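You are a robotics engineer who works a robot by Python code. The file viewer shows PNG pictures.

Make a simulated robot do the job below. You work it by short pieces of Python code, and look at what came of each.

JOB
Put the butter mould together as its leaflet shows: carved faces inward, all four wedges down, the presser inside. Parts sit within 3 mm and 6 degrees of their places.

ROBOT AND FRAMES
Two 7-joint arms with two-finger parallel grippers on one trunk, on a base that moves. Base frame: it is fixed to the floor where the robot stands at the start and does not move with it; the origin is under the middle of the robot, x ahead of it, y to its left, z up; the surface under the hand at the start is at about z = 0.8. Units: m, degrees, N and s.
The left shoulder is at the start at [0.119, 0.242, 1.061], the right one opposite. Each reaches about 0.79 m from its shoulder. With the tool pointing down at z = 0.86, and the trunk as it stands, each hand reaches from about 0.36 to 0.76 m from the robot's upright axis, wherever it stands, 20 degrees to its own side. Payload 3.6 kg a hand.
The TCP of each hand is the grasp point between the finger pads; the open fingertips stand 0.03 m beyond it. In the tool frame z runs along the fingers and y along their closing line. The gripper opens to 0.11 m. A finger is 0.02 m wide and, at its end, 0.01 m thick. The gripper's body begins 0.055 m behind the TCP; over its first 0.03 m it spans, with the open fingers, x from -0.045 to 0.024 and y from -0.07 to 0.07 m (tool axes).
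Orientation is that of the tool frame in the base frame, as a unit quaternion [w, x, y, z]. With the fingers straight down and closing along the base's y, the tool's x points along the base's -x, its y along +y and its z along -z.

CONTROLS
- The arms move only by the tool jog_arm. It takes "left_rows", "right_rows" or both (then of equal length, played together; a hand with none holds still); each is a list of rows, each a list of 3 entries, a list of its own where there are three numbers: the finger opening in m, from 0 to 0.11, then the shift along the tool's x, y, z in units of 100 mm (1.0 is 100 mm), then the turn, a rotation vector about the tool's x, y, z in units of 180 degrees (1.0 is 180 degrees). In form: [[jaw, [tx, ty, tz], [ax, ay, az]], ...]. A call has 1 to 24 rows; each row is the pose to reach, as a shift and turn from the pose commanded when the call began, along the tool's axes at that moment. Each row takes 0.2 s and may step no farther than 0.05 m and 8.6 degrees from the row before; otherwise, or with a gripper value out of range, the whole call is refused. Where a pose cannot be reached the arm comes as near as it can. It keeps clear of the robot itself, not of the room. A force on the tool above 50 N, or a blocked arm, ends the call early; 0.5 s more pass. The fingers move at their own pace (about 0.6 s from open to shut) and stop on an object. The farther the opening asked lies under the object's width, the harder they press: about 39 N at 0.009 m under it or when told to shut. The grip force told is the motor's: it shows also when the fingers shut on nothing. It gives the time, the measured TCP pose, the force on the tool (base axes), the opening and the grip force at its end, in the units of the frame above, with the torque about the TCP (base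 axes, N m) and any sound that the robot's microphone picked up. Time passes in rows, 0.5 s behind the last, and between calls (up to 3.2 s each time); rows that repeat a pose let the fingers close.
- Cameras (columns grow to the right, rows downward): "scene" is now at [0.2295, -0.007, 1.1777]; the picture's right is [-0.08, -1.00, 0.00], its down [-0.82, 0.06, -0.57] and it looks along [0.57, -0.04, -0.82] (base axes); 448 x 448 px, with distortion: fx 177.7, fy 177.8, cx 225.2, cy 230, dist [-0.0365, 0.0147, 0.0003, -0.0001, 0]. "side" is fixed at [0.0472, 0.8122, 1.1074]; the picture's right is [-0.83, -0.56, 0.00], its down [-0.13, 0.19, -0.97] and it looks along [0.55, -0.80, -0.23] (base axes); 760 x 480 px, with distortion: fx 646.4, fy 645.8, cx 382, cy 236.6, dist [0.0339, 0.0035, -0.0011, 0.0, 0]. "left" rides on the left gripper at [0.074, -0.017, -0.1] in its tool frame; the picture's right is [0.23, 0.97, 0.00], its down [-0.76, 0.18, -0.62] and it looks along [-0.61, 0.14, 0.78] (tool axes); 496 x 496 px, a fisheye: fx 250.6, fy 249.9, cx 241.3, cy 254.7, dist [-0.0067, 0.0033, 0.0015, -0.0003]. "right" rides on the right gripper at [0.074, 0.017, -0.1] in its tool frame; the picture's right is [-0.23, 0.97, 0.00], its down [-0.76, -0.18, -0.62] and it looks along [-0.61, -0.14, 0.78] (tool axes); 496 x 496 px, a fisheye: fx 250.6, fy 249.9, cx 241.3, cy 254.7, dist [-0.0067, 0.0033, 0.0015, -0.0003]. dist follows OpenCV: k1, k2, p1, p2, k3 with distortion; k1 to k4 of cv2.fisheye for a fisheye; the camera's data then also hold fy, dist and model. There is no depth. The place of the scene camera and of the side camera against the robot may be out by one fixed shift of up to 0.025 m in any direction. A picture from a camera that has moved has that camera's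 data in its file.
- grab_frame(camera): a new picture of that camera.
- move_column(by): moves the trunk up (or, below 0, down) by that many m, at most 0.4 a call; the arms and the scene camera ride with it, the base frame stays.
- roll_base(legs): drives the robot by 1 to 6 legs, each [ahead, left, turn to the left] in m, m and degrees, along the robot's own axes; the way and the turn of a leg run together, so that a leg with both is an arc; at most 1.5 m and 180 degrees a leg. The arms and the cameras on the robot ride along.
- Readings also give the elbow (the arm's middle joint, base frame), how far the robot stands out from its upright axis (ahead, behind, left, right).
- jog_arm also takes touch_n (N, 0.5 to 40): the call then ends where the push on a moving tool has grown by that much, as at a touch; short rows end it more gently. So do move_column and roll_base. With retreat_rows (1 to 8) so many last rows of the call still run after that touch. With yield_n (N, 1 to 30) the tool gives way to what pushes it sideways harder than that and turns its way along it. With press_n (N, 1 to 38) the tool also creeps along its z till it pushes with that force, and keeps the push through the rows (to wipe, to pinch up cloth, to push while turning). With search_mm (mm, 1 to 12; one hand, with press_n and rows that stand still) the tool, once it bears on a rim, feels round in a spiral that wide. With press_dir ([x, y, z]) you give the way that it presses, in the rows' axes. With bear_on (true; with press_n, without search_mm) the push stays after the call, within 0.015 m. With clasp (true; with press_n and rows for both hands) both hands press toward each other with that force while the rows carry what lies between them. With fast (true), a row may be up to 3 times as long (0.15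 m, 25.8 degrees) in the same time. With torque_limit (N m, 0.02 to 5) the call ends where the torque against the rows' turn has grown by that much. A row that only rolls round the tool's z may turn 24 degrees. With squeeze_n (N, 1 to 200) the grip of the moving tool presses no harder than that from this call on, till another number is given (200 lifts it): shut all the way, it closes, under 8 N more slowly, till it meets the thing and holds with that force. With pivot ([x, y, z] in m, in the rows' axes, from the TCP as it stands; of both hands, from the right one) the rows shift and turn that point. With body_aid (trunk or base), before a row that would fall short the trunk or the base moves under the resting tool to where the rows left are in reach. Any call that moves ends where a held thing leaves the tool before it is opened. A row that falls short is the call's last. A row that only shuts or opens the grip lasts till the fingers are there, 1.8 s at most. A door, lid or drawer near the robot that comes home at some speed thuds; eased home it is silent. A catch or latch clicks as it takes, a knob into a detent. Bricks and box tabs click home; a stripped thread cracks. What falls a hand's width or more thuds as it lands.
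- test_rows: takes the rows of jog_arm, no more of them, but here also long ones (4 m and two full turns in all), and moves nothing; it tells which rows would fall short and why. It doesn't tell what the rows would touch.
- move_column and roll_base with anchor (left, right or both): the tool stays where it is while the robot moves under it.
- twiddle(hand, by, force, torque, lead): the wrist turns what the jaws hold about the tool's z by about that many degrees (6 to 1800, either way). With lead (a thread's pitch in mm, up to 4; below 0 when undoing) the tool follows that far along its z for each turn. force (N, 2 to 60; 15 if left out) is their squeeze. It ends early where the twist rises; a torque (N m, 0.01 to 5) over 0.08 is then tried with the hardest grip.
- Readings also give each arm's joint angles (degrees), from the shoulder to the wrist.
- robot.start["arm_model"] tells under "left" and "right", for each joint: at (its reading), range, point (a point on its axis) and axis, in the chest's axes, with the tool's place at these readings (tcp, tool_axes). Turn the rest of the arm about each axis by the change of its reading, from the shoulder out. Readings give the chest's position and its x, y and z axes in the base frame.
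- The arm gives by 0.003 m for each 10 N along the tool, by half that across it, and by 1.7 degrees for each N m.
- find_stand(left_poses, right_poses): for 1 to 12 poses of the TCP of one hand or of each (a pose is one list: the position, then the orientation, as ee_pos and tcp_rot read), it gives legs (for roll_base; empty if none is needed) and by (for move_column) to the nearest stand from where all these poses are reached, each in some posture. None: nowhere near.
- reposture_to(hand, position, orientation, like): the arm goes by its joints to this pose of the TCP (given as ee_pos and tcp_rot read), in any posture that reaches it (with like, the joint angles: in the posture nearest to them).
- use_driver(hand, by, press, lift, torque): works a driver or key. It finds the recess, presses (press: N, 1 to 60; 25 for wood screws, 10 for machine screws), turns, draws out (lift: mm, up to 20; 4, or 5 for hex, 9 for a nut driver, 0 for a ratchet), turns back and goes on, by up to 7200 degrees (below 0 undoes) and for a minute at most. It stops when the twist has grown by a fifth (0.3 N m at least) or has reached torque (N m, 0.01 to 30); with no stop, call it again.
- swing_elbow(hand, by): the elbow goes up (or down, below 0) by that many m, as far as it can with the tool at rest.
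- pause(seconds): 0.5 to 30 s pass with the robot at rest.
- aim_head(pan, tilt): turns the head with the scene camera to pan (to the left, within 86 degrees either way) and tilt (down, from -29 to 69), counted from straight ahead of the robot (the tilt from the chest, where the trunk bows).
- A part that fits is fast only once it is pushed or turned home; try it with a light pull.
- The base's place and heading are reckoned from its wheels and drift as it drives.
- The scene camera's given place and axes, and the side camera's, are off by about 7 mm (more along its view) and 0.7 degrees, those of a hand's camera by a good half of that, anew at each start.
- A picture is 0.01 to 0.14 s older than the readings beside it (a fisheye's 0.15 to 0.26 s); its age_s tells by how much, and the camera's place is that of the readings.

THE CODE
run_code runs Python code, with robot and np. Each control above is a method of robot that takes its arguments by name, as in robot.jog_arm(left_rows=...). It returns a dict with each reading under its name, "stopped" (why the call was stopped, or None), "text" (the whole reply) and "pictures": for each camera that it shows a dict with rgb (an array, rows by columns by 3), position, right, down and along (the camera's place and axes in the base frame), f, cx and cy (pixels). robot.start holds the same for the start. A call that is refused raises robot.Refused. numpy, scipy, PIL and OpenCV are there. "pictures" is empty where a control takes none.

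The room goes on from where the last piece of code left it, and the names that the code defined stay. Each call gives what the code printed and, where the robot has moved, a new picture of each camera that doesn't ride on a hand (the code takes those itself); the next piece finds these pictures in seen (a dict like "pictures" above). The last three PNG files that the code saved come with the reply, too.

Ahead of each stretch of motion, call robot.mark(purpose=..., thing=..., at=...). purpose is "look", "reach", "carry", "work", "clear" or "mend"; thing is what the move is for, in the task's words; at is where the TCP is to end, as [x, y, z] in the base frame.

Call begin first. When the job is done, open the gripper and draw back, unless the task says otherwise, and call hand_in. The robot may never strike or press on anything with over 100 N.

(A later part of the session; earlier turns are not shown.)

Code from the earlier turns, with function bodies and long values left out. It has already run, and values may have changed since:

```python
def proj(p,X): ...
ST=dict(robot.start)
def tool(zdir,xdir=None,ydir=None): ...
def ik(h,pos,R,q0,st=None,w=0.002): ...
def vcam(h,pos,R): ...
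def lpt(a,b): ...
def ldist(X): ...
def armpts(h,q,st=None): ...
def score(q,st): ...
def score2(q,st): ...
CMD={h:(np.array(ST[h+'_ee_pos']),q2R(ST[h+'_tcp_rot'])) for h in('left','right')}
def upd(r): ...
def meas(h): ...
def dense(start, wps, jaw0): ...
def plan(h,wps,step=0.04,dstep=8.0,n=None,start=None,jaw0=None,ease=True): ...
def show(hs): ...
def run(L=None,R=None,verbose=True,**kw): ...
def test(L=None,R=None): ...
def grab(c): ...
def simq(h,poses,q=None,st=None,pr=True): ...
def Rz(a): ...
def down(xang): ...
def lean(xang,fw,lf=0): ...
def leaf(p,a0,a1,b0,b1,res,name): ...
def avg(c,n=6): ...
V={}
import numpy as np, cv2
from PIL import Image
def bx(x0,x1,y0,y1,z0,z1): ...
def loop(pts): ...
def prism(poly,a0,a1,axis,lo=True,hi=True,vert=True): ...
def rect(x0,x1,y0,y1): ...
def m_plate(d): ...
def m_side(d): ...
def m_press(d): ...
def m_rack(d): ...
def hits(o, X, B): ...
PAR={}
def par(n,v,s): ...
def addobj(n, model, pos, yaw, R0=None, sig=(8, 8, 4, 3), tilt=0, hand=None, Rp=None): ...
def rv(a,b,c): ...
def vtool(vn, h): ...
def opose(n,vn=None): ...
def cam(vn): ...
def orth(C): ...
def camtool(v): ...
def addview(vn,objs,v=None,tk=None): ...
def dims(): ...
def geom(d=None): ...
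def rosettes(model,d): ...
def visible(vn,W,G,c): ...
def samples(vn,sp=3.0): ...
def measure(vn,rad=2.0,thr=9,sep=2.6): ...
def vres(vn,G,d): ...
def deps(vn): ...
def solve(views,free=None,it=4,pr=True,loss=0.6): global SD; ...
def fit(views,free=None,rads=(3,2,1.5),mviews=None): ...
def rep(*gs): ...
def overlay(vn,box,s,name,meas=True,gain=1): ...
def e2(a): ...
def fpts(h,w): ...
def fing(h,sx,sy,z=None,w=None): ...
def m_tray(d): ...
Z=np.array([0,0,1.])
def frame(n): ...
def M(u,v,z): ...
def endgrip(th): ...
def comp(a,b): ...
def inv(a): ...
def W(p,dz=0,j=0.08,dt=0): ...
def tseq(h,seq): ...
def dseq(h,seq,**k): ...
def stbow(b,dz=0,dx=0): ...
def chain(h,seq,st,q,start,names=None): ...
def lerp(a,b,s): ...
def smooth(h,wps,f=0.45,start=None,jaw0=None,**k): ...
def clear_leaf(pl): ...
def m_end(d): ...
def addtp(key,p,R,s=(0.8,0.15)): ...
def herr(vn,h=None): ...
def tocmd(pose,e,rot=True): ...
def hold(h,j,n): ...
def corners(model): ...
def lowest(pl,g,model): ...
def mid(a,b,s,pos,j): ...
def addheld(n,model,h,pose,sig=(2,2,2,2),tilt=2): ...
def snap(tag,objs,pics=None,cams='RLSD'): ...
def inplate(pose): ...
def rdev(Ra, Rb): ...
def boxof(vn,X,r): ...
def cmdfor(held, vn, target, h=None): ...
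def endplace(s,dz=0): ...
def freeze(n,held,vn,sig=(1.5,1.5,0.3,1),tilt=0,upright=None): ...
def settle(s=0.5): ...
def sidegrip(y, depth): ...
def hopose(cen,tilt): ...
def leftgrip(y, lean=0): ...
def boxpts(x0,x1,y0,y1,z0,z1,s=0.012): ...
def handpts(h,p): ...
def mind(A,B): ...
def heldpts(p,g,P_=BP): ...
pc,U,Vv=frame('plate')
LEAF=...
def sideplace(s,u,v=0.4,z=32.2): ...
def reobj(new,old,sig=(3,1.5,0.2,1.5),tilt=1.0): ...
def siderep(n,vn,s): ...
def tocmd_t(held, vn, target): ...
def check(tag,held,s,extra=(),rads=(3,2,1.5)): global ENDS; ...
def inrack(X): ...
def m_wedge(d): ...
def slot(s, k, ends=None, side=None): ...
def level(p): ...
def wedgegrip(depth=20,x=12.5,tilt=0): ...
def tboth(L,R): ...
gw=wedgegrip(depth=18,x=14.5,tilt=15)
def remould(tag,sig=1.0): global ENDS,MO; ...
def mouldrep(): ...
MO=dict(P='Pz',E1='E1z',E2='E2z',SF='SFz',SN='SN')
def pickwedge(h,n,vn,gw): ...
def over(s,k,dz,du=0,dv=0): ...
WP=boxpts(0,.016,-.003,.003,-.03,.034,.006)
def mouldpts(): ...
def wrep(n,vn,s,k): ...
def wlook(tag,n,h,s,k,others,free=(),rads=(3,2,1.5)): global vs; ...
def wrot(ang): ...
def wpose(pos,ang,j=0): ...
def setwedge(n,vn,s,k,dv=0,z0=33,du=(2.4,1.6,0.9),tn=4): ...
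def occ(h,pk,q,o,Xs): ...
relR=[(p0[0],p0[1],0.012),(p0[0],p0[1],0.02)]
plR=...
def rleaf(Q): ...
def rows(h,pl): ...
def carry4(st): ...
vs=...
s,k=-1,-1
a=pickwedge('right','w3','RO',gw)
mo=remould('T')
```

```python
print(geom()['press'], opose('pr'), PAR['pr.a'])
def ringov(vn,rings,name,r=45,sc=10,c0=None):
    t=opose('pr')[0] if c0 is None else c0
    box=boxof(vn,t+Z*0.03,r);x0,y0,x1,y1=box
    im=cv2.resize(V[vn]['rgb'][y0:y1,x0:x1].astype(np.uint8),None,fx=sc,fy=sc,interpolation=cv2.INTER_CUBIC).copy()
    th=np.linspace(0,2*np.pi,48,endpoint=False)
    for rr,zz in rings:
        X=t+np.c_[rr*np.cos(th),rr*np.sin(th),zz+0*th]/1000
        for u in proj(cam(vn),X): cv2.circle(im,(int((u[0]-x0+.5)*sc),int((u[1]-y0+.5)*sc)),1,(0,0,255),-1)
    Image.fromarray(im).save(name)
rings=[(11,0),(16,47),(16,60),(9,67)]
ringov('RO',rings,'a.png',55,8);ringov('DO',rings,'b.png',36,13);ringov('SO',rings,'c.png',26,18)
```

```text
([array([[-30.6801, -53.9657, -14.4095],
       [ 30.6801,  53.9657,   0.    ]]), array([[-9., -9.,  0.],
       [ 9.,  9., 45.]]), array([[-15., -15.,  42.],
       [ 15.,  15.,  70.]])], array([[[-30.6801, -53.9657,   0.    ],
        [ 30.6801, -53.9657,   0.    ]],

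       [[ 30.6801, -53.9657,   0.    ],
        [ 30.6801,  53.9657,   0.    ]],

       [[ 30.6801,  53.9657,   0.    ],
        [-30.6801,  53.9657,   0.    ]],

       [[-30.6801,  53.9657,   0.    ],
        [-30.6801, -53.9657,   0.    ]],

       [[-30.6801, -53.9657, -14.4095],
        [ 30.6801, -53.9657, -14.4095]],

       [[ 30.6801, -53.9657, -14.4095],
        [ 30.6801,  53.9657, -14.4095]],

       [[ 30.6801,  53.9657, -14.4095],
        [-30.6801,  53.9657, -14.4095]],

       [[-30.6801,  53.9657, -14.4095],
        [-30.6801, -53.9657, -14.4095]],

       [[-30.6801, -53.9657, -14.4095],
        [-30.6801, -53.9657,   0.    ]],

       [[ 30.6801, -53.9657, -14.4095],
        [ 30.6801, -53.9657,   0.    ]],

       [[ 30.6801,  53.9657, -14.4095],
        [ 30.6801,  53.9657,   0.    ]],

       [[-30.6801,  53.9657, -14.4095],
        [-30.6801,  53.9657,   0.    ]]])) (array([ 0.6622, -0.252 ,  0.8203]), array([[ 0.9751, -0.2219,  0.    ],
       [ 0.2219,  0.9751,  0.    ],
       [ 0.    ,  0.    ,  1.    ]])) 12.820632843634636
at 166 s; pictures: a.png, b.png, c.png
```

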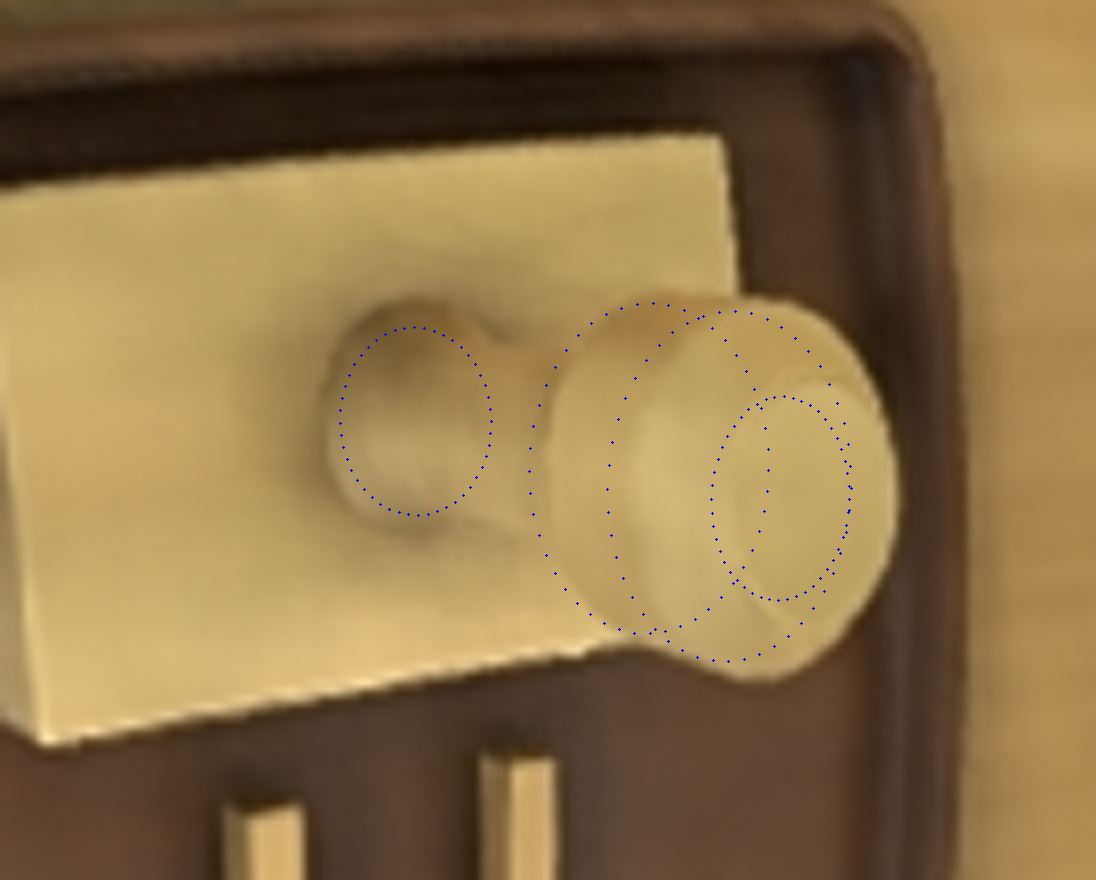

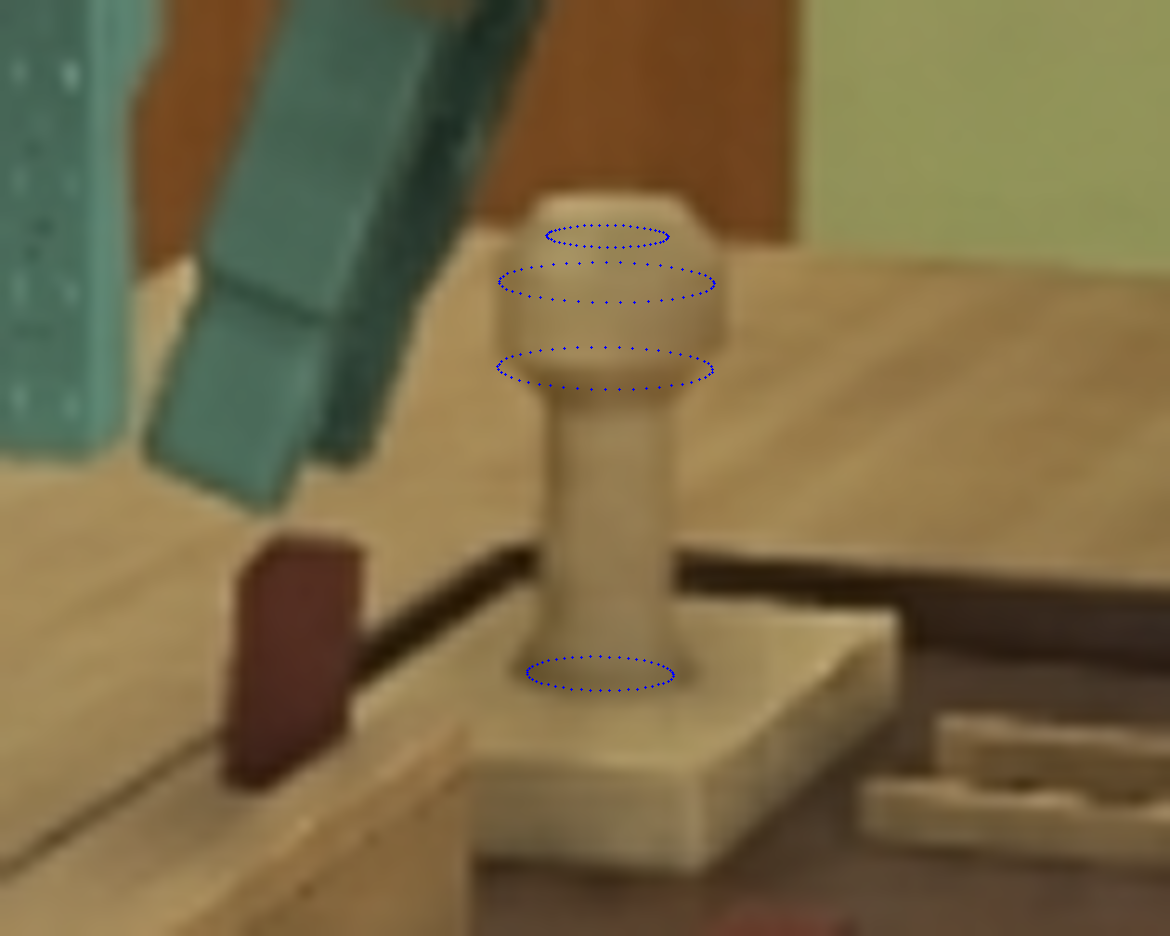

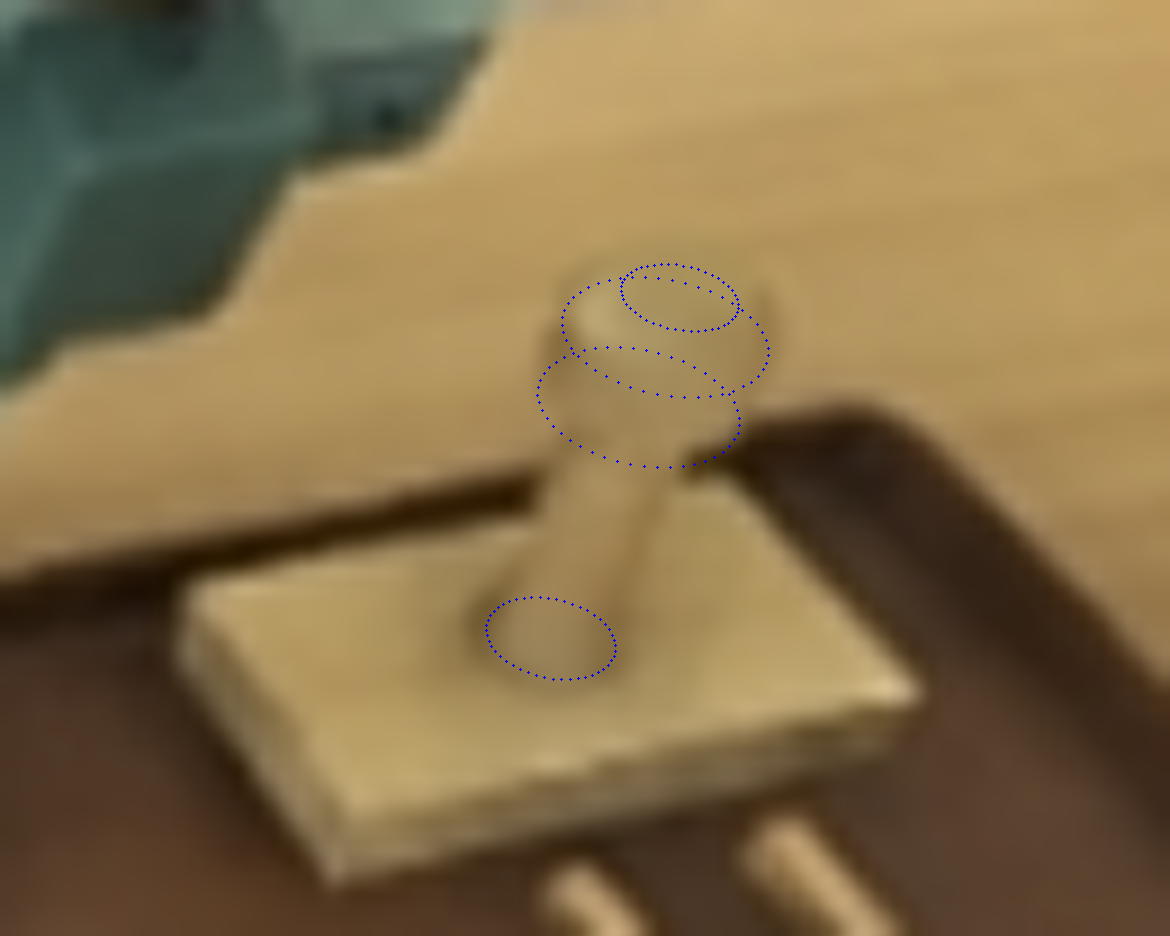

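```python
freeze('W3','k3','RT',sig=(1.5,1,1,2),tilt=3)
def cavity():
    e1,e2,sf,sn=[opose(MO[k]) for k in('E1','E2','SF','SN')];tP,RP=opose(MO['P'])
    u=((sf[0]+sn[0])/2-tP)@RP[:,0];v=((e1[0]+e2[0])/2-tP)@RP[:,1]
    return tP,RP,u,v
tP,RP,cu,cv_=cavity();print(cu,cv_,tP,RP)
def prplace(dz,du=0,dv=0,yaw=0.25):
    tP,RP,cu,cv_=cavity()
    return tP+RP[:,0]*(cu+du/1000)+RP[:,1]*(cv_+dv/1000)+Z*(PAR['D.cH']+PAR['D.qH']+dz)/1000,RP@wrot(yaw)
print(prplace(0))
p0=(CMD['right'][0],CMD['right'][1])
PP=np.vstack([boxpts(*(b.T.ravel()/1000),0.005) for b in geom()['press'][0]])
MPW=np.vstack([mouldpts()]+[opose(n)[0]+WP@opose(n)[1].T for n in('W0','W1','W2','W3')])
for xa in(180,90):
    gp=(np.array([0,0,0.072]),wrot(xa)@wedgegrip(tilt=0)[1])
    a=comp(opose('pr'),gp)
    plR=smooth('right',[W(p0,0.055,0.022),mid(p0,a,0.5,(0.50,-0.09,0.965),0.04),W(a,0.065,0.056),W(a,0.04,.056)],jaw0=0.02,step=0.04)
    car=smooth('right',[W(a,0.07,0),W(comp(prplace(105,40,-90),gp),0,0),W(comp(prplace(85),gp),0,0),W(comp(prplace(62),gp),0,0)],start=a,jaw0=0,step=0.04)
    fin=W(comp(prplace(0),gp),0,0)
    print(xa,len(plR),len(car));Q=simq('right',plR+[W(a,0,0)]+car+[fin]);rleaf(Q)
    print('left',[mind(handpts('left',W(CMD['left'],0,0.03)),handpts('right',p)) for p in car[-4:]+[fin]])
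    print('mould',[mind(MPW,heldpts(p,gp,PP)) for p in car])
    seq=[plR[i] for i in np.linspace(1,len(plR)-1,8).astype(int)]+[W(a,0,0)]+[car[i] for i in np.linspace(1,len(car)-1,10).astype(int)]+[fin]
    tseq('right',seq)
```

```text
0.0008923562419610587 0.00040536940499197175 [0.3809 0.1371 0.8141] [[ 0.9751 -0.2219  0.    ]
 [ 0.2219  0.9751  0.    ]
 [ 0.      0.      1.    ]]
(array([0.3817, 0.1377, 0.8357]), array([[ 0.9741, -0.2261,  0.    ],
       [ 0.2261,  0.9741,  0.    ],
       [ 0.    ,  0.    ,  1.    ]]))
180 14 15
right n 31 end q [ 132.  -14. -105.   91.  -88.   83. -120.] min [ 118.  -14. -130.   80. -102.   77. -171.] max [ 141.   31.  -91.  103.  -83.  110. -120.] err [37.7  9.4]
leaflet [0.166, 0.164, 0.153, 0.146, 0.14, 0.137, 0.141, 0.153, 0.171, 0.192, 0.213, 0.236, 0.259, 0.262, 0.27, 0.266, 0.249, 0.222, 0.196, 0.17, 0.144, 0.122, 0.107, 0.102, 0.108, 0.12, 0.131, 0.142, 0.152, 0.15, 0.15]
left [0.093, 0.058, 0.025, 0.024, 0.053]
mould [0.31, 0.297, 0.264, 0.227, 0.189, 0.151, 0.113, 0.078, 0.049, 0.033, 0.027, 0.027, 0.022, 0.016, 0.007]
right hand would fall short: row 6, 7, 8, 9, 10, 11, 12 (row 6: joint 7 at its end (1 is at the shoulder); short by 0.01 m and 1.0 degrees; another posture of the arm reaches the last pose; with body_aid the robot looks for a place from which the rows are in reach)
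90 14 15
right n 31 end q [ 116.  -12.  -91.   91. -114.  105.  -34.] min [ 115.  -12. -106.   60. -114.  103. -125.] max [126.  31. -86. 103. -96. 114. -34.] err [0. 0.]
leaflet [0.166, 0.163, 0.153, 0.135, 0.122, 0.12, 0.131, 0.152, 0.181, 0.201, 0.217, 0.239, 0.265, 0.266, 0.269, 0.267, 0.252, 0.22, 0.189, 0.161, 0.137, 0.119, 0.111, 0.093, 0.079, 0.078, 0.088, 0.099, 0.11, 0.11, 0.125]
left [0.063, 0.028, 0.008, 0.009, 0.028]
mould [0.31, 0.297, 0.264, 0.227, 0.189, 0.151, 0.113, 0.078, 0.049, 0.033, 0.027, 0.027, 0.022, 0.016, 0.007]
every row is in reach
at 166 s; pictures: scene, side
```

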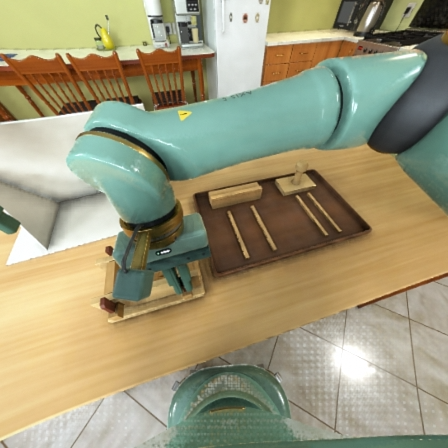

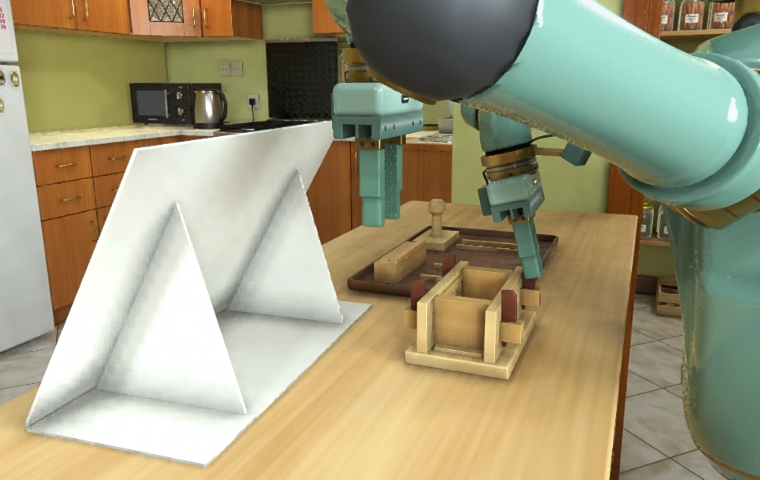

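```python
Rg=wrot(90)@wedgegrip(tilt=20)[1]
gp=(np.array([0,0,0.057])-0.015*Rg[:,2],Rg)
a=comp(opose('pr'),gp)
plR=smooth('right',[W(p0,0.055,0.022),mid(p0,a,0.5,(0.50,-0.10,0.965),0.04),W(a,0.07,0.056),W(a,0.045,.056)],jaw0=0.02,step=0.04)
def prcarry(st,g): return smooth('right',[W(st,0.075,0),W(comp(prplace(108,50,-110),g),0,0),W(comp(prplace(88),g),0,0),W(comp(prplace(64),g),0,0)],start=st,jaw0=0,step=0.04)
car=prcarry(a,gp)
fin=W(comp(prplace(0),gp),0,0)
print(len(plR),len(car));Q=simq('right',plR+[W(a,0,0)]+car+[fin]);rleaf(Q)
print('left',[mind(handpts('left',W(CMD['left'],0,0.03)),handpts('right',p)) for p in car[-4:]+[fin]])
print('mould',[mind(MPW,heldpts(p,gp,PP)) for p in car], mind(MPW,handpts('right',(fin[0],fin[1],0.044))))
print('leaf',[mind(LEAF,handpts('right',p)) for p in car])
RKP=np.vstack([opose('rack')[0]+boxpts(*(b.T.ravel()/1000),0.005)@opose('rack')[1].T for b in geom()['rack'][0]])
print('rack',[mind(RKP,heldpts(p,gp,PP)) for p in car])
PR=opose('pr')[0]+PP@opose('pr')[1].T
print('knob',[mind(PR,handpts('right',p)) for p in plR]);print('mould',[mind(MPW,handpts('right',p)) for p in plR])
seq=[plR[i] for i in np.linspace(1,len(plR)-1,8).astype(int)]+[W(a,0,0)]+[car[i] for i in np.linspace(1,len(car)-1,10).astype(int)]+[fin]
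tseq('right',seq);print(np.array([p[0] for p in plR]))
```

```text
14 15
right n 31 end q [ 109.    1.  -88.  103. -111.   84.  -25.] min [ 109.   -0.  -99.   50. -111.   84. -125.] max [120.  36. -81. 103. -95. 112. -25.] err [0. 0.]
leaflet [0.166, 0.161, 0.151, 0.135, 0.125, 0.129, 0.146, 0.172, 0.205, 0.236, 0.258, 0.284, 0.313, 0.313, 0.315, 0.313, 0.302, 0.272, 0.241, 0.211, 0.185, 0.162, 0.146, 0.12, 0.1, 0.089, 0.089, 0.1, 0.112, 0.112, 0.129]
left [0.106, 0.071, 0.038, 0.037, 0.048]
mould [0.31, 0.301, 0.268, 0.23, 0.192, 0.154, 0.117, 0.082, 0.054, 0.037, 0.031, 0.029, 0.023, 0.017, 0.009] 0.002
leaf [0.312, 0.3, 0.267, 0.233, 0.2, 0.17, 0.144, 0.125, 0.117, 0.097, 0.09, 0.099, 0.113, 0.126, 0.127]
rack [0.071, 0.063, 0.044, 0.046, 0.053, 0.06, 0.07, 0.081, 0.094, 0.106, 0.119, 0.138, 0.162, 0.186, 0.183]
knob [0.33, 0.321, 0.293, 0.261, 0.231, 0.205, 0.182, 0.156, 0.132, 0.1, 0.066, 0.042, 0.032, 0.019]
mould [0.007, 0.029, 0.045, 0.064, 0.082, 0.106, 0.138, 0.175, 0.215, 0.257, 0.294, 0.325, 0.353, 0.352]
every row is in reach
[[ 0.3455  0.063   0.9251]
 [ 0.362   0.0456  0.9509]
 [ 0.3885  0.0177  0.9576]
 [ 0.4151 -0.0104  0.9604]
 [ 0.4418 -0.0385  0.9618]
 [ 0.4687 -0.0664  0.9628]
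 [ 0.4959 -0.0941  0.9635]
 [ 0.5233 -0.1216  0.9638]
 [ 0.5511 -0.149   0.9637]
 [ 0.5792 -0.1761  0.9633]
 [ 0.6073 -0.2031  0.9624]
 [ 0.6355 -0.2302  0.9603]
 [ 0.6625 -0.2562  0.9517]
 [ 0.6634 -0.257   0.9364]]
at 166 s; pictures: scene, side
```

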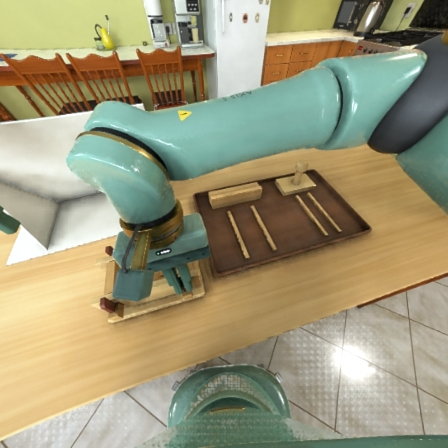

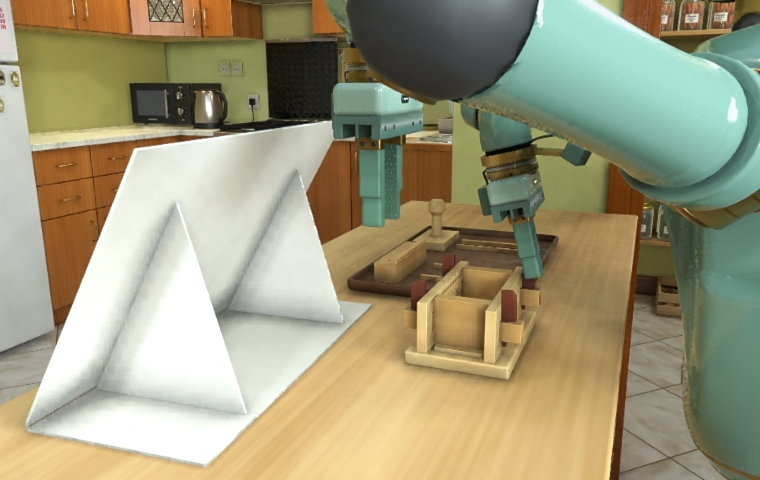

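```python
relR=[(p0[0],p0[1],0.012),(p0[0],p0[1],0.02)]
ac=(a[0]+np.array([0.001,0,0]),a[1])
plR=smooth('right',[W(p0,0.06,0.022),mid(p0,a,0.5,(0.50,-0.10,0.965),0.04),W(ac,0.07,0.058),W(ac,0.035,.058)],jaw0=0.02,step=0.04,ease=False)
plR+=[W(ac,0.016,0.058),W(ac,0.005,0.056),W(ac,0,0.054)]
robot.mark(purpose='clear',thing='fourth wedge',at=[float(x) for x in plR[1][0]])
r=run(R=relR)
robot.mark(purpose='reach',thing='presser',at=[float(x) for x in a[0]])
r=run(R=plR);settle()
mo=remould('U');WS=['W0','W1','W2','W3']
vs=snap('U',mo+WS+['rack','pr'])
fit(vs,free=['TRU','TLU','SU']+WS+mo,rads=(3,2,1.5))
mouldrep()
for n,sk in zip(WS,((1,1),(-1,1),(1,-1),(-1,-1))): wrep(n,None,*sk)
print(herr('RU')[0]*1000,(vtool('RU','right')[0]-a[0])*1000)
overlay('RU',boxof('RU',opose('pr')[0]+Z*0.02,110),4,'a.png')
overlay('LU',boxof('LU',M(0,0,30),90),5,'b.png')
overlay('SU',boxof('SU',M(0,0,30),50),9,'c.png')
```

```text
t 167.0 ["right joints allow a turn about the tool's z of: [330.0, -50.0]"] chest [0.0994, -0.0008, 1.0667]
right pos [0.344  0.0648 0.9019] err mm [-1.5  1.8  0.3] rot err [ 0.  -0.4 -0. ] F [0.8, 0.4, -0.1] T [0.03, -0.03, 0.0] w 0.0195 g 0.0 q [115.9, -0.4, -93.9, 103.6, -99.0, 101.8, -123.4]
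t 170.9 ["right joints allow a turn about the tool's z of: [290.0, -50.0]"] chest [0.0995, -0.0009, 1.0667]
right pos [ 0.6626 -0.2587  0.892 ] err mm [-1.8 -1.7  0.6] rot err [ 0.1 -0.1 -0.3] F [0.8, 0.6, 0.9] T [0.0, -0.02, -0.01] w 0.0538 g 0.1 q [110.0, 33.8, -97.2, 53.7, -96.6, 103.3, -116.4]
{'RU': (157, 0, 0.22), 'LU': (345, 1, 0.2), 'SU': (304, 3, 0.18), 'DU': (502, 0, 0.23)}
plate [ 1.8   0.24 -0.01] 12.9
  E1 [ 1.21 63.79 32.25] [-0.18  0.03  0.02]
  E2 [  0.67 -62.67  32.27] [0.26 0.17 0.95]
  SF [39.16  0.8  32.23] [ 0.08 -0.28  0.29]
  SN [-37.45  -0.32  32.19] [ 0.14 -0.18  0.39]
wedge origin (out,v,z) [0.49 0.23 0.36] tip [  0.7    0.42 -29.61] rot [ 0.37 -0.4   0.13]
wedge origin (out,v,z) [ 1.37 -0.6   0.05] tip [  2.45  -0.54 -29.9 ] rot [ 0.09  2.07 -0.23]
wedge origin (out,v,z) [0.92 0.34 0.65] tip [  0.76   0.37 -29.32] rot [ 0.05  0.31 -0.99]
wedge origin (out,v,z) [ 0.7  -0.19  0.54] tip [  1.1   -0.1  -29.42] rot [0.17 0.77 0.08]
[-1.4779 -2.3591  0.7239] [-0.4779 -2.3591  0.7239]
at 171 s; pictures: scene, side, a.png, b.png, c.png
```

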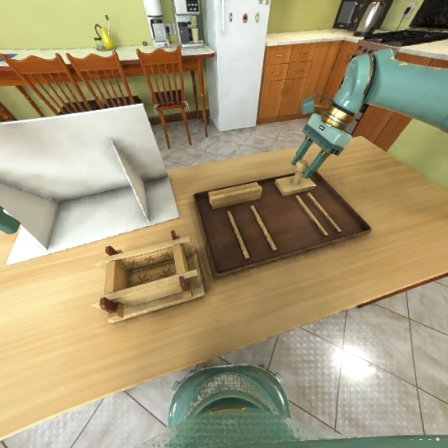

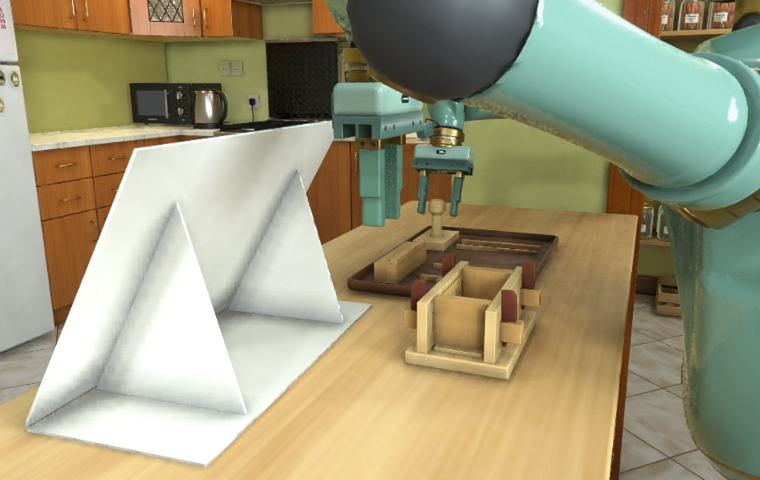

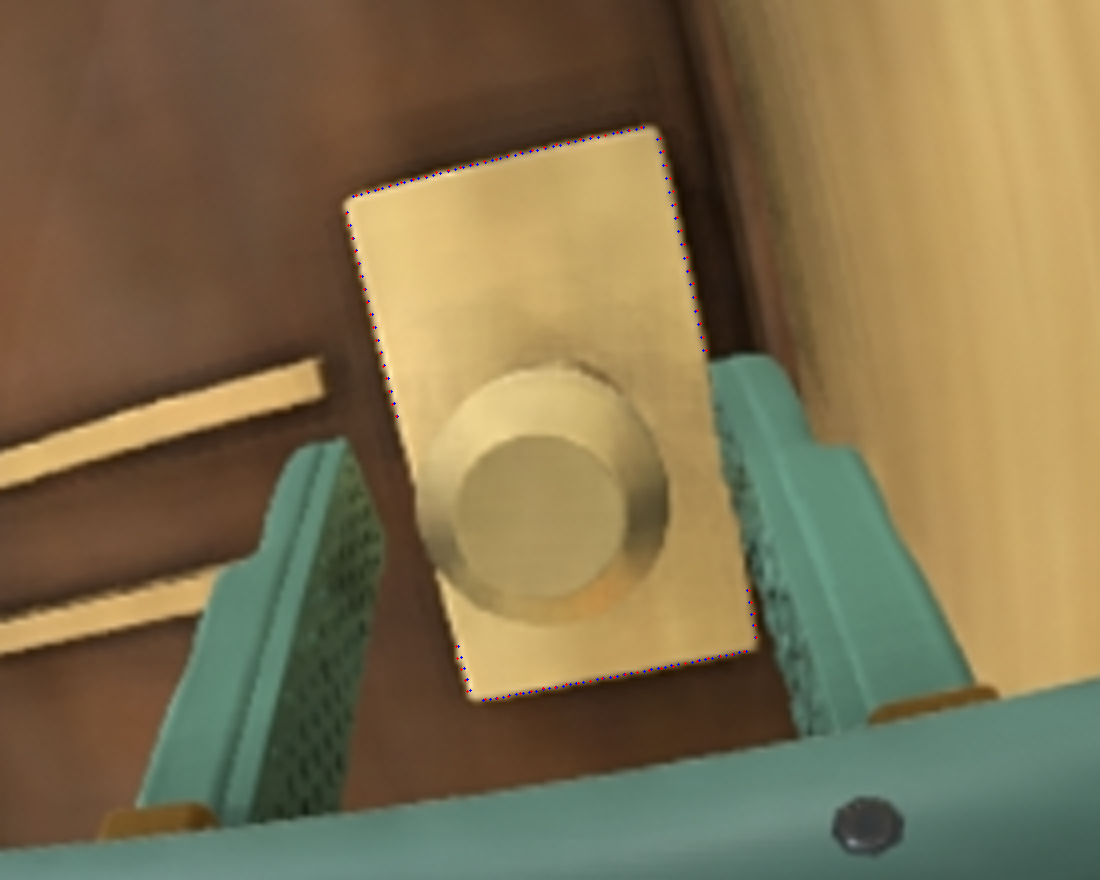

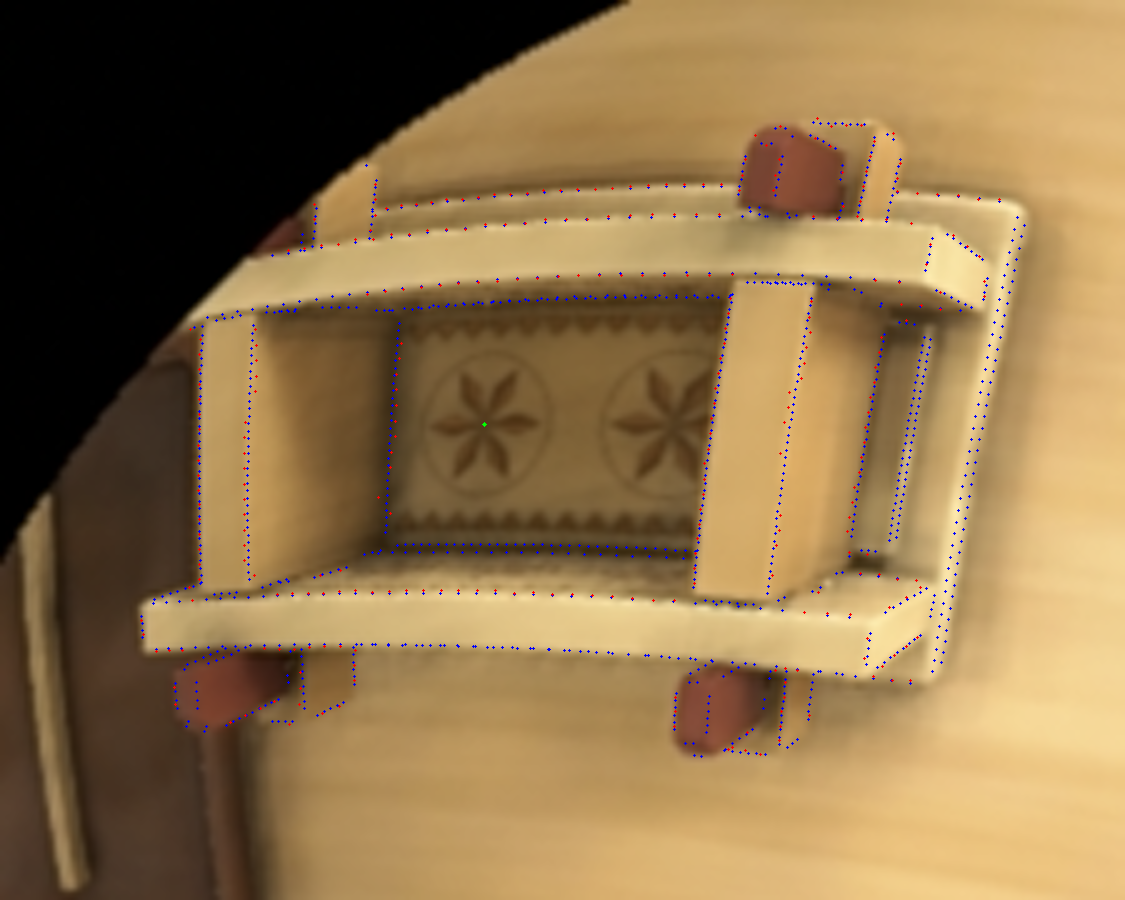

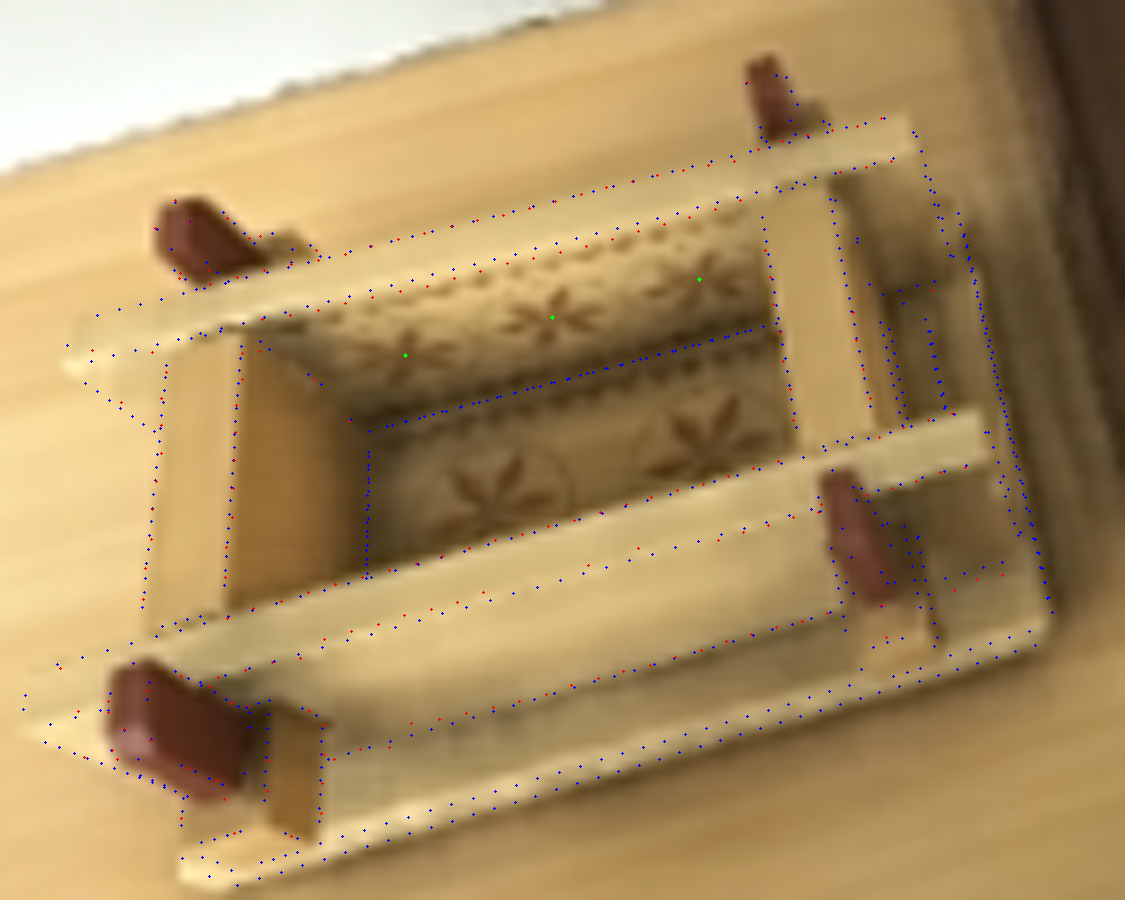

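```python
a2=(CMD['right'][0]+np.array([0.0005,0.002,-0.0005]),CMD['right'][1])
r=run(R=[(a2[0],a2[1],j) for j in(0.044,0.036,0.02,0.0)])
if 0.028<ST['right_width']<0.038:
    addheld('k4','press','right',inv(gp),sig=(2,1,2,3),tilt=3)
    robot.mark(purpose='carry',thing='presser',at=[float(x) for x in comp(prplace(0),gp)[0]])
    r=run(R=[W(a2,dz,0) for dz in(0.003,0.01,0.022,0.035)]);settle()
    vs=snap('X',['rack','k4']+mo)
    fit(vs,free=['TRX','TLX','SX','k4'],rads=(4,3,2,1.5));rep('k4')
    print(opose('k4','RX'),rdev(opose('k4','RX')[1],opose('pr')[1]))
    overlay('RX',boxof('RX',opose('k4','RX')[0]+Z*0.02,110),4,'a.png');overlay('DX',boxof('DX',opose('k4','RX')[0]+Z*0.03,45),10,'b.png')
```

```text
t 172.9 ["right joints allow a turn about the tool's z of: [290.0, -50.0]"] chest [0.0997, -0.0009, 1.0666]
right pos [ 0.6608 -0.2565  0.8906] err mm [-4.1 -1.5 -0.3] rot err [ 0.2 -0.2 -0.3] F [-0.3, 0.6, -0.5] T [0.0, 0.01, -0.01] w 0.0326 g 39.5 q [110.0, 33.7, -97.1, 53.8, -96.7, 103.1, -116.1]
t 174.1 ["right joints allow a turn about the tool's z of: [290.0, -50.0]"] chest [0.0994, -0.001, 1.0667]
right pos [ 0.6621 -0.2559  0.9263] err mm [-2.8 -0.9  0.4] rot err [ 0.1 -0.3 -0.3] F [0.4, 1.2, -0.3] T [-0.04, -0.01, 0.03] w 0.0326 g 39.1 q [113.9, 32.9, -97.9, 52.6, -97.0, 107.4, -117.6]
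{'RX': (152, 0, 0.11), 'LX': (328, 1, 0.21), 'SX': (294, 3, 0.2), 'DX': (507, 0, 0.24)}
k4 x=-19.45(0.2) y=-0.39(0.2) z=68.11(0.3) a=0.04(0.4) b=0.38(1.0) c=0.56(0.4)
(array([ 0.6631, -0.2511,  0.8554]), array([[ 0.976 , -0.2178,  0.0028],
       [ 0.2178,  0.9759, -0.0113],
       [-0.0003,  0.0116,  0.9999]])) [ 0.6656  0.0177 -0.2389]
at 175 s; pictures: scene, side, a.png, b.png
```

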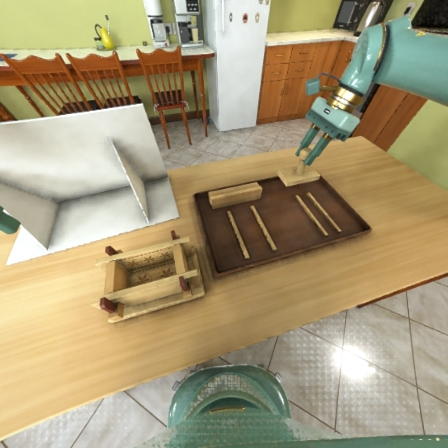

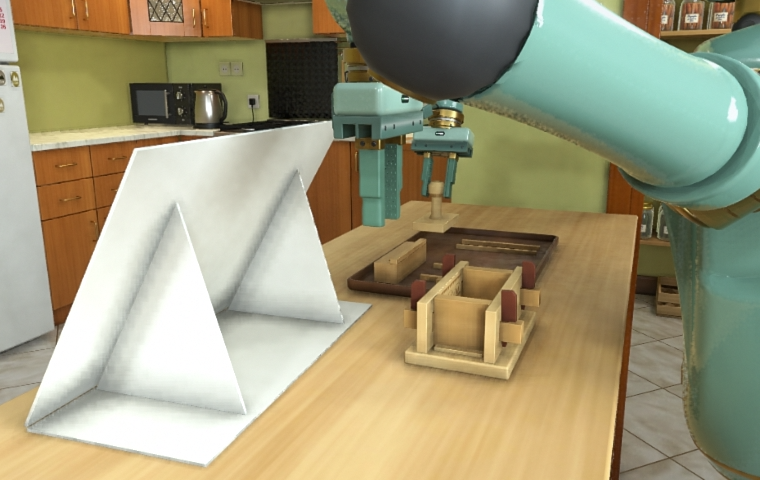

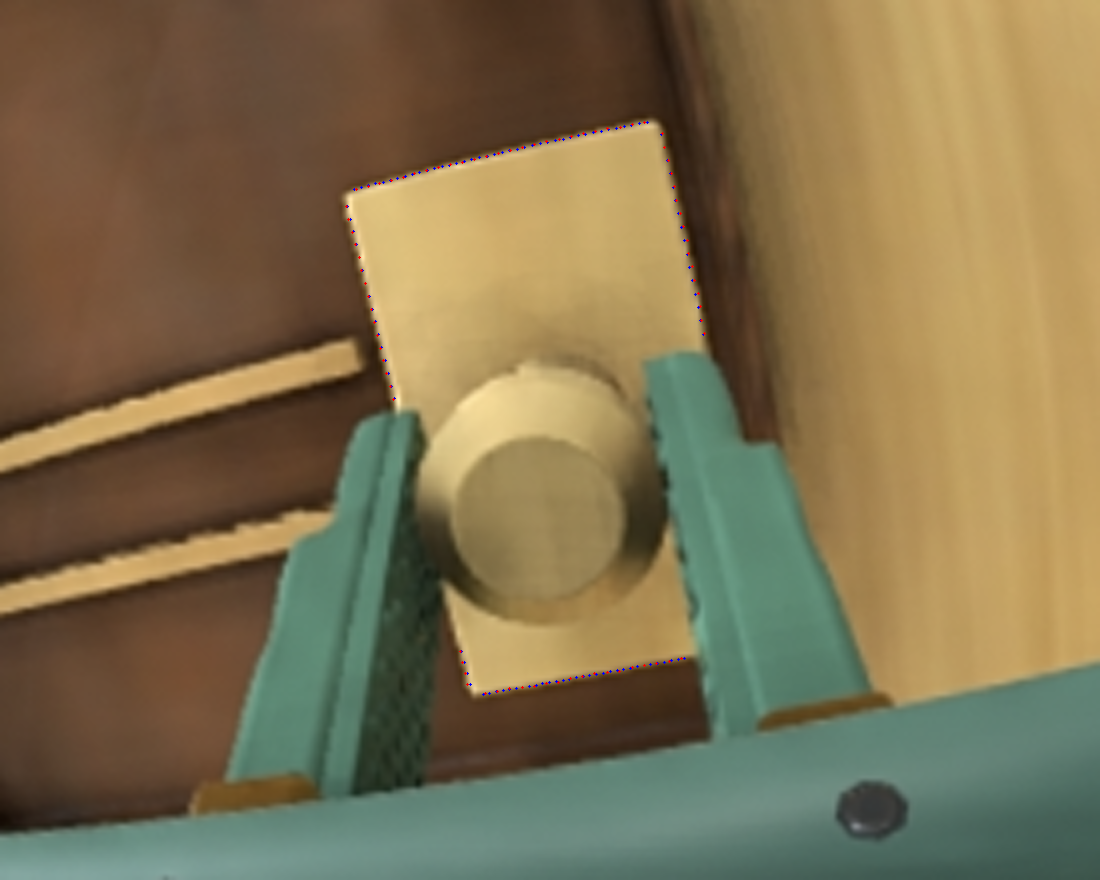

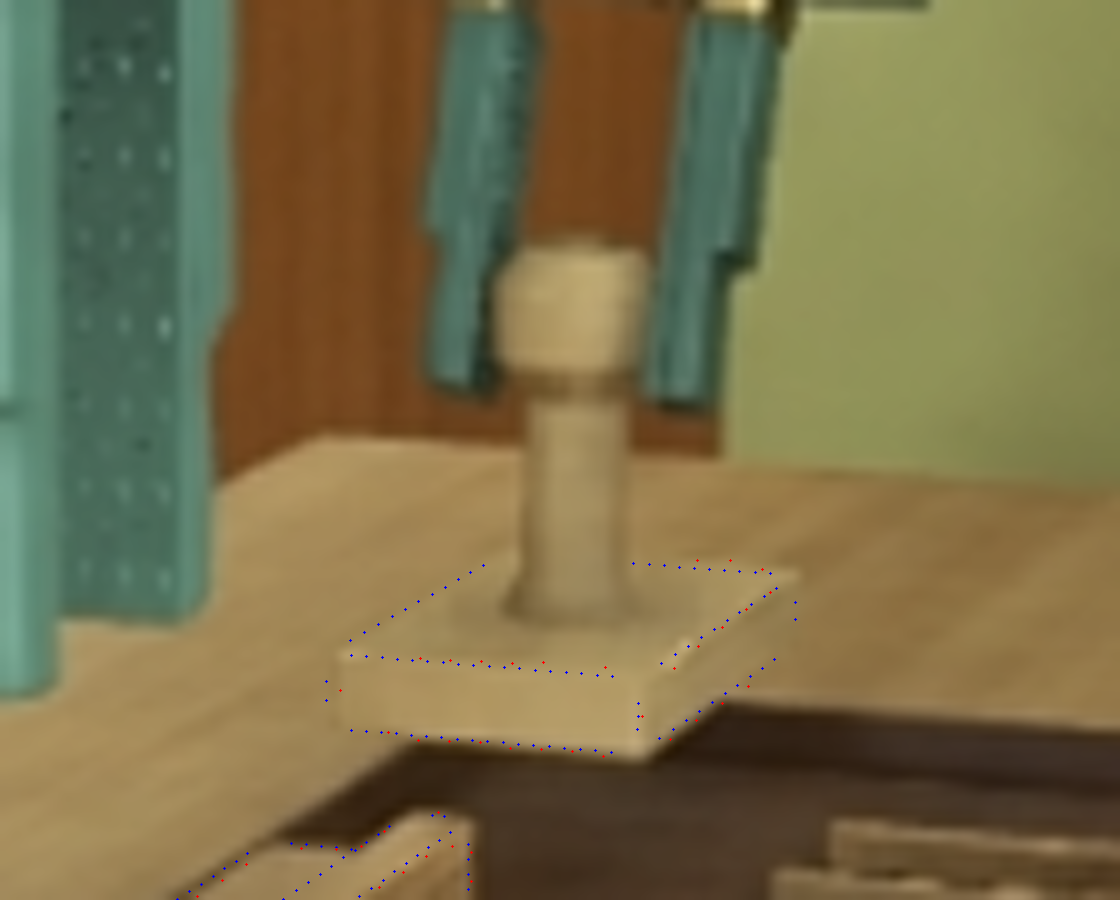

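```python
g=inv(opose('k4'))
st=CMD['right']
car=smooth('right',[W(comp((opose('k4','RX')[0]+np.array([-0.03,0.03,0.045]),opose('k4','RX')[1]),g),0,0),W(comp(prplace(108,50,-110),g),0,0),W(comp(prplace(90),g),0,0),W(comp(prplace(63),g),0,0)],step=0.035)
MPW=np.vstack([mouldpts()]+[opose(n)[0]+WP@opose(n)[1].T for n in WS])
cm=[mind(MPW,heldpts(p,g,PP)) for p in car];cr=[mind(RKP,heldpts(p,g,PP)) for p in car];print(cm,cr)
r=test(R=car)
if 'every row' in r['text'] and min(cr)>0.02 and min(cm[:-2])>0.015:
    r=run(R=car);settle()
    mo=remould('Y')
    vs=snap('Y',mo+WS+['k4'])
    fit(vs,free=['TRY','TLY','SY','k4'],rads=(3,2,1.5));rep('k4')
    def prrep(n,vn=None):
        t,R=opose(n,vn);t0,R0=prplace(0);print('presser',(R0.T@(t-t0)*1000).round(2),rdev(R,R0).round(2))
    prrep('k4','RY');print(herr('RY')[0]*1000)
    overlay('RY',boxof('RY',opose('k4','RY')[0]+Z*0.01,110),4,'a.png');overlay('DY',boxof('DY',M(0,0,55),60),7,'b.png');overlay('LY',boxof('LY',M(0,0,60),80),5,'c.png')
```

```text
[0.297, 0.275, 0.243, 0.209, 0.176, 0.144, 0.112, 0.082, 0.057, 0.044, 0.031, 0.031, 0.029, 0.023, 0.016, 0.008] [0.059, 0.047, 0.042, 0.049, 0.055, 0.063, 0.072, 0.082, 0.093, 0.104, 0.114, 0.128, 0.147, 0.169, 0.187, 0.183]
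every row is in reach
t 178.2 ["right joints allow a turn about the tool's z of: [230.0, -140.0]"] chest [0.0996, -0.0009, 1.0666]
right pos [0.3823 0.1359 0.9713] err mm [-0.3  2.3  1.9] rot err [ 0.2 -0.1 -0.4] F [1.6, 0.1, -0.9] T [-0.04, 0.02, 0.02] w 0.0326 g 39.2 q [116.7, 0.4, -83.6, 101.2, -104.6, 88.6, -26.9]
{'RY': (244, 0, 0.3), 'LY': (271, 0, 0.26), 'SY': (196, 0, 0.25), 'DY': (430, 0, 0.21)}
k4 x=-19.50(0.2) y=-0.57(0.1) z=68.42(0.3) a=-0.27(0.2) b=0.36(0.4) c=0.27(0.2)
presser [ 0.48  0.95 64.79] [-0.07 -0.39 -0.11]
[0.1398 0.6903 2.0824]
at 179 s; pictures: scene, side, a.png, b.png, c.png
```

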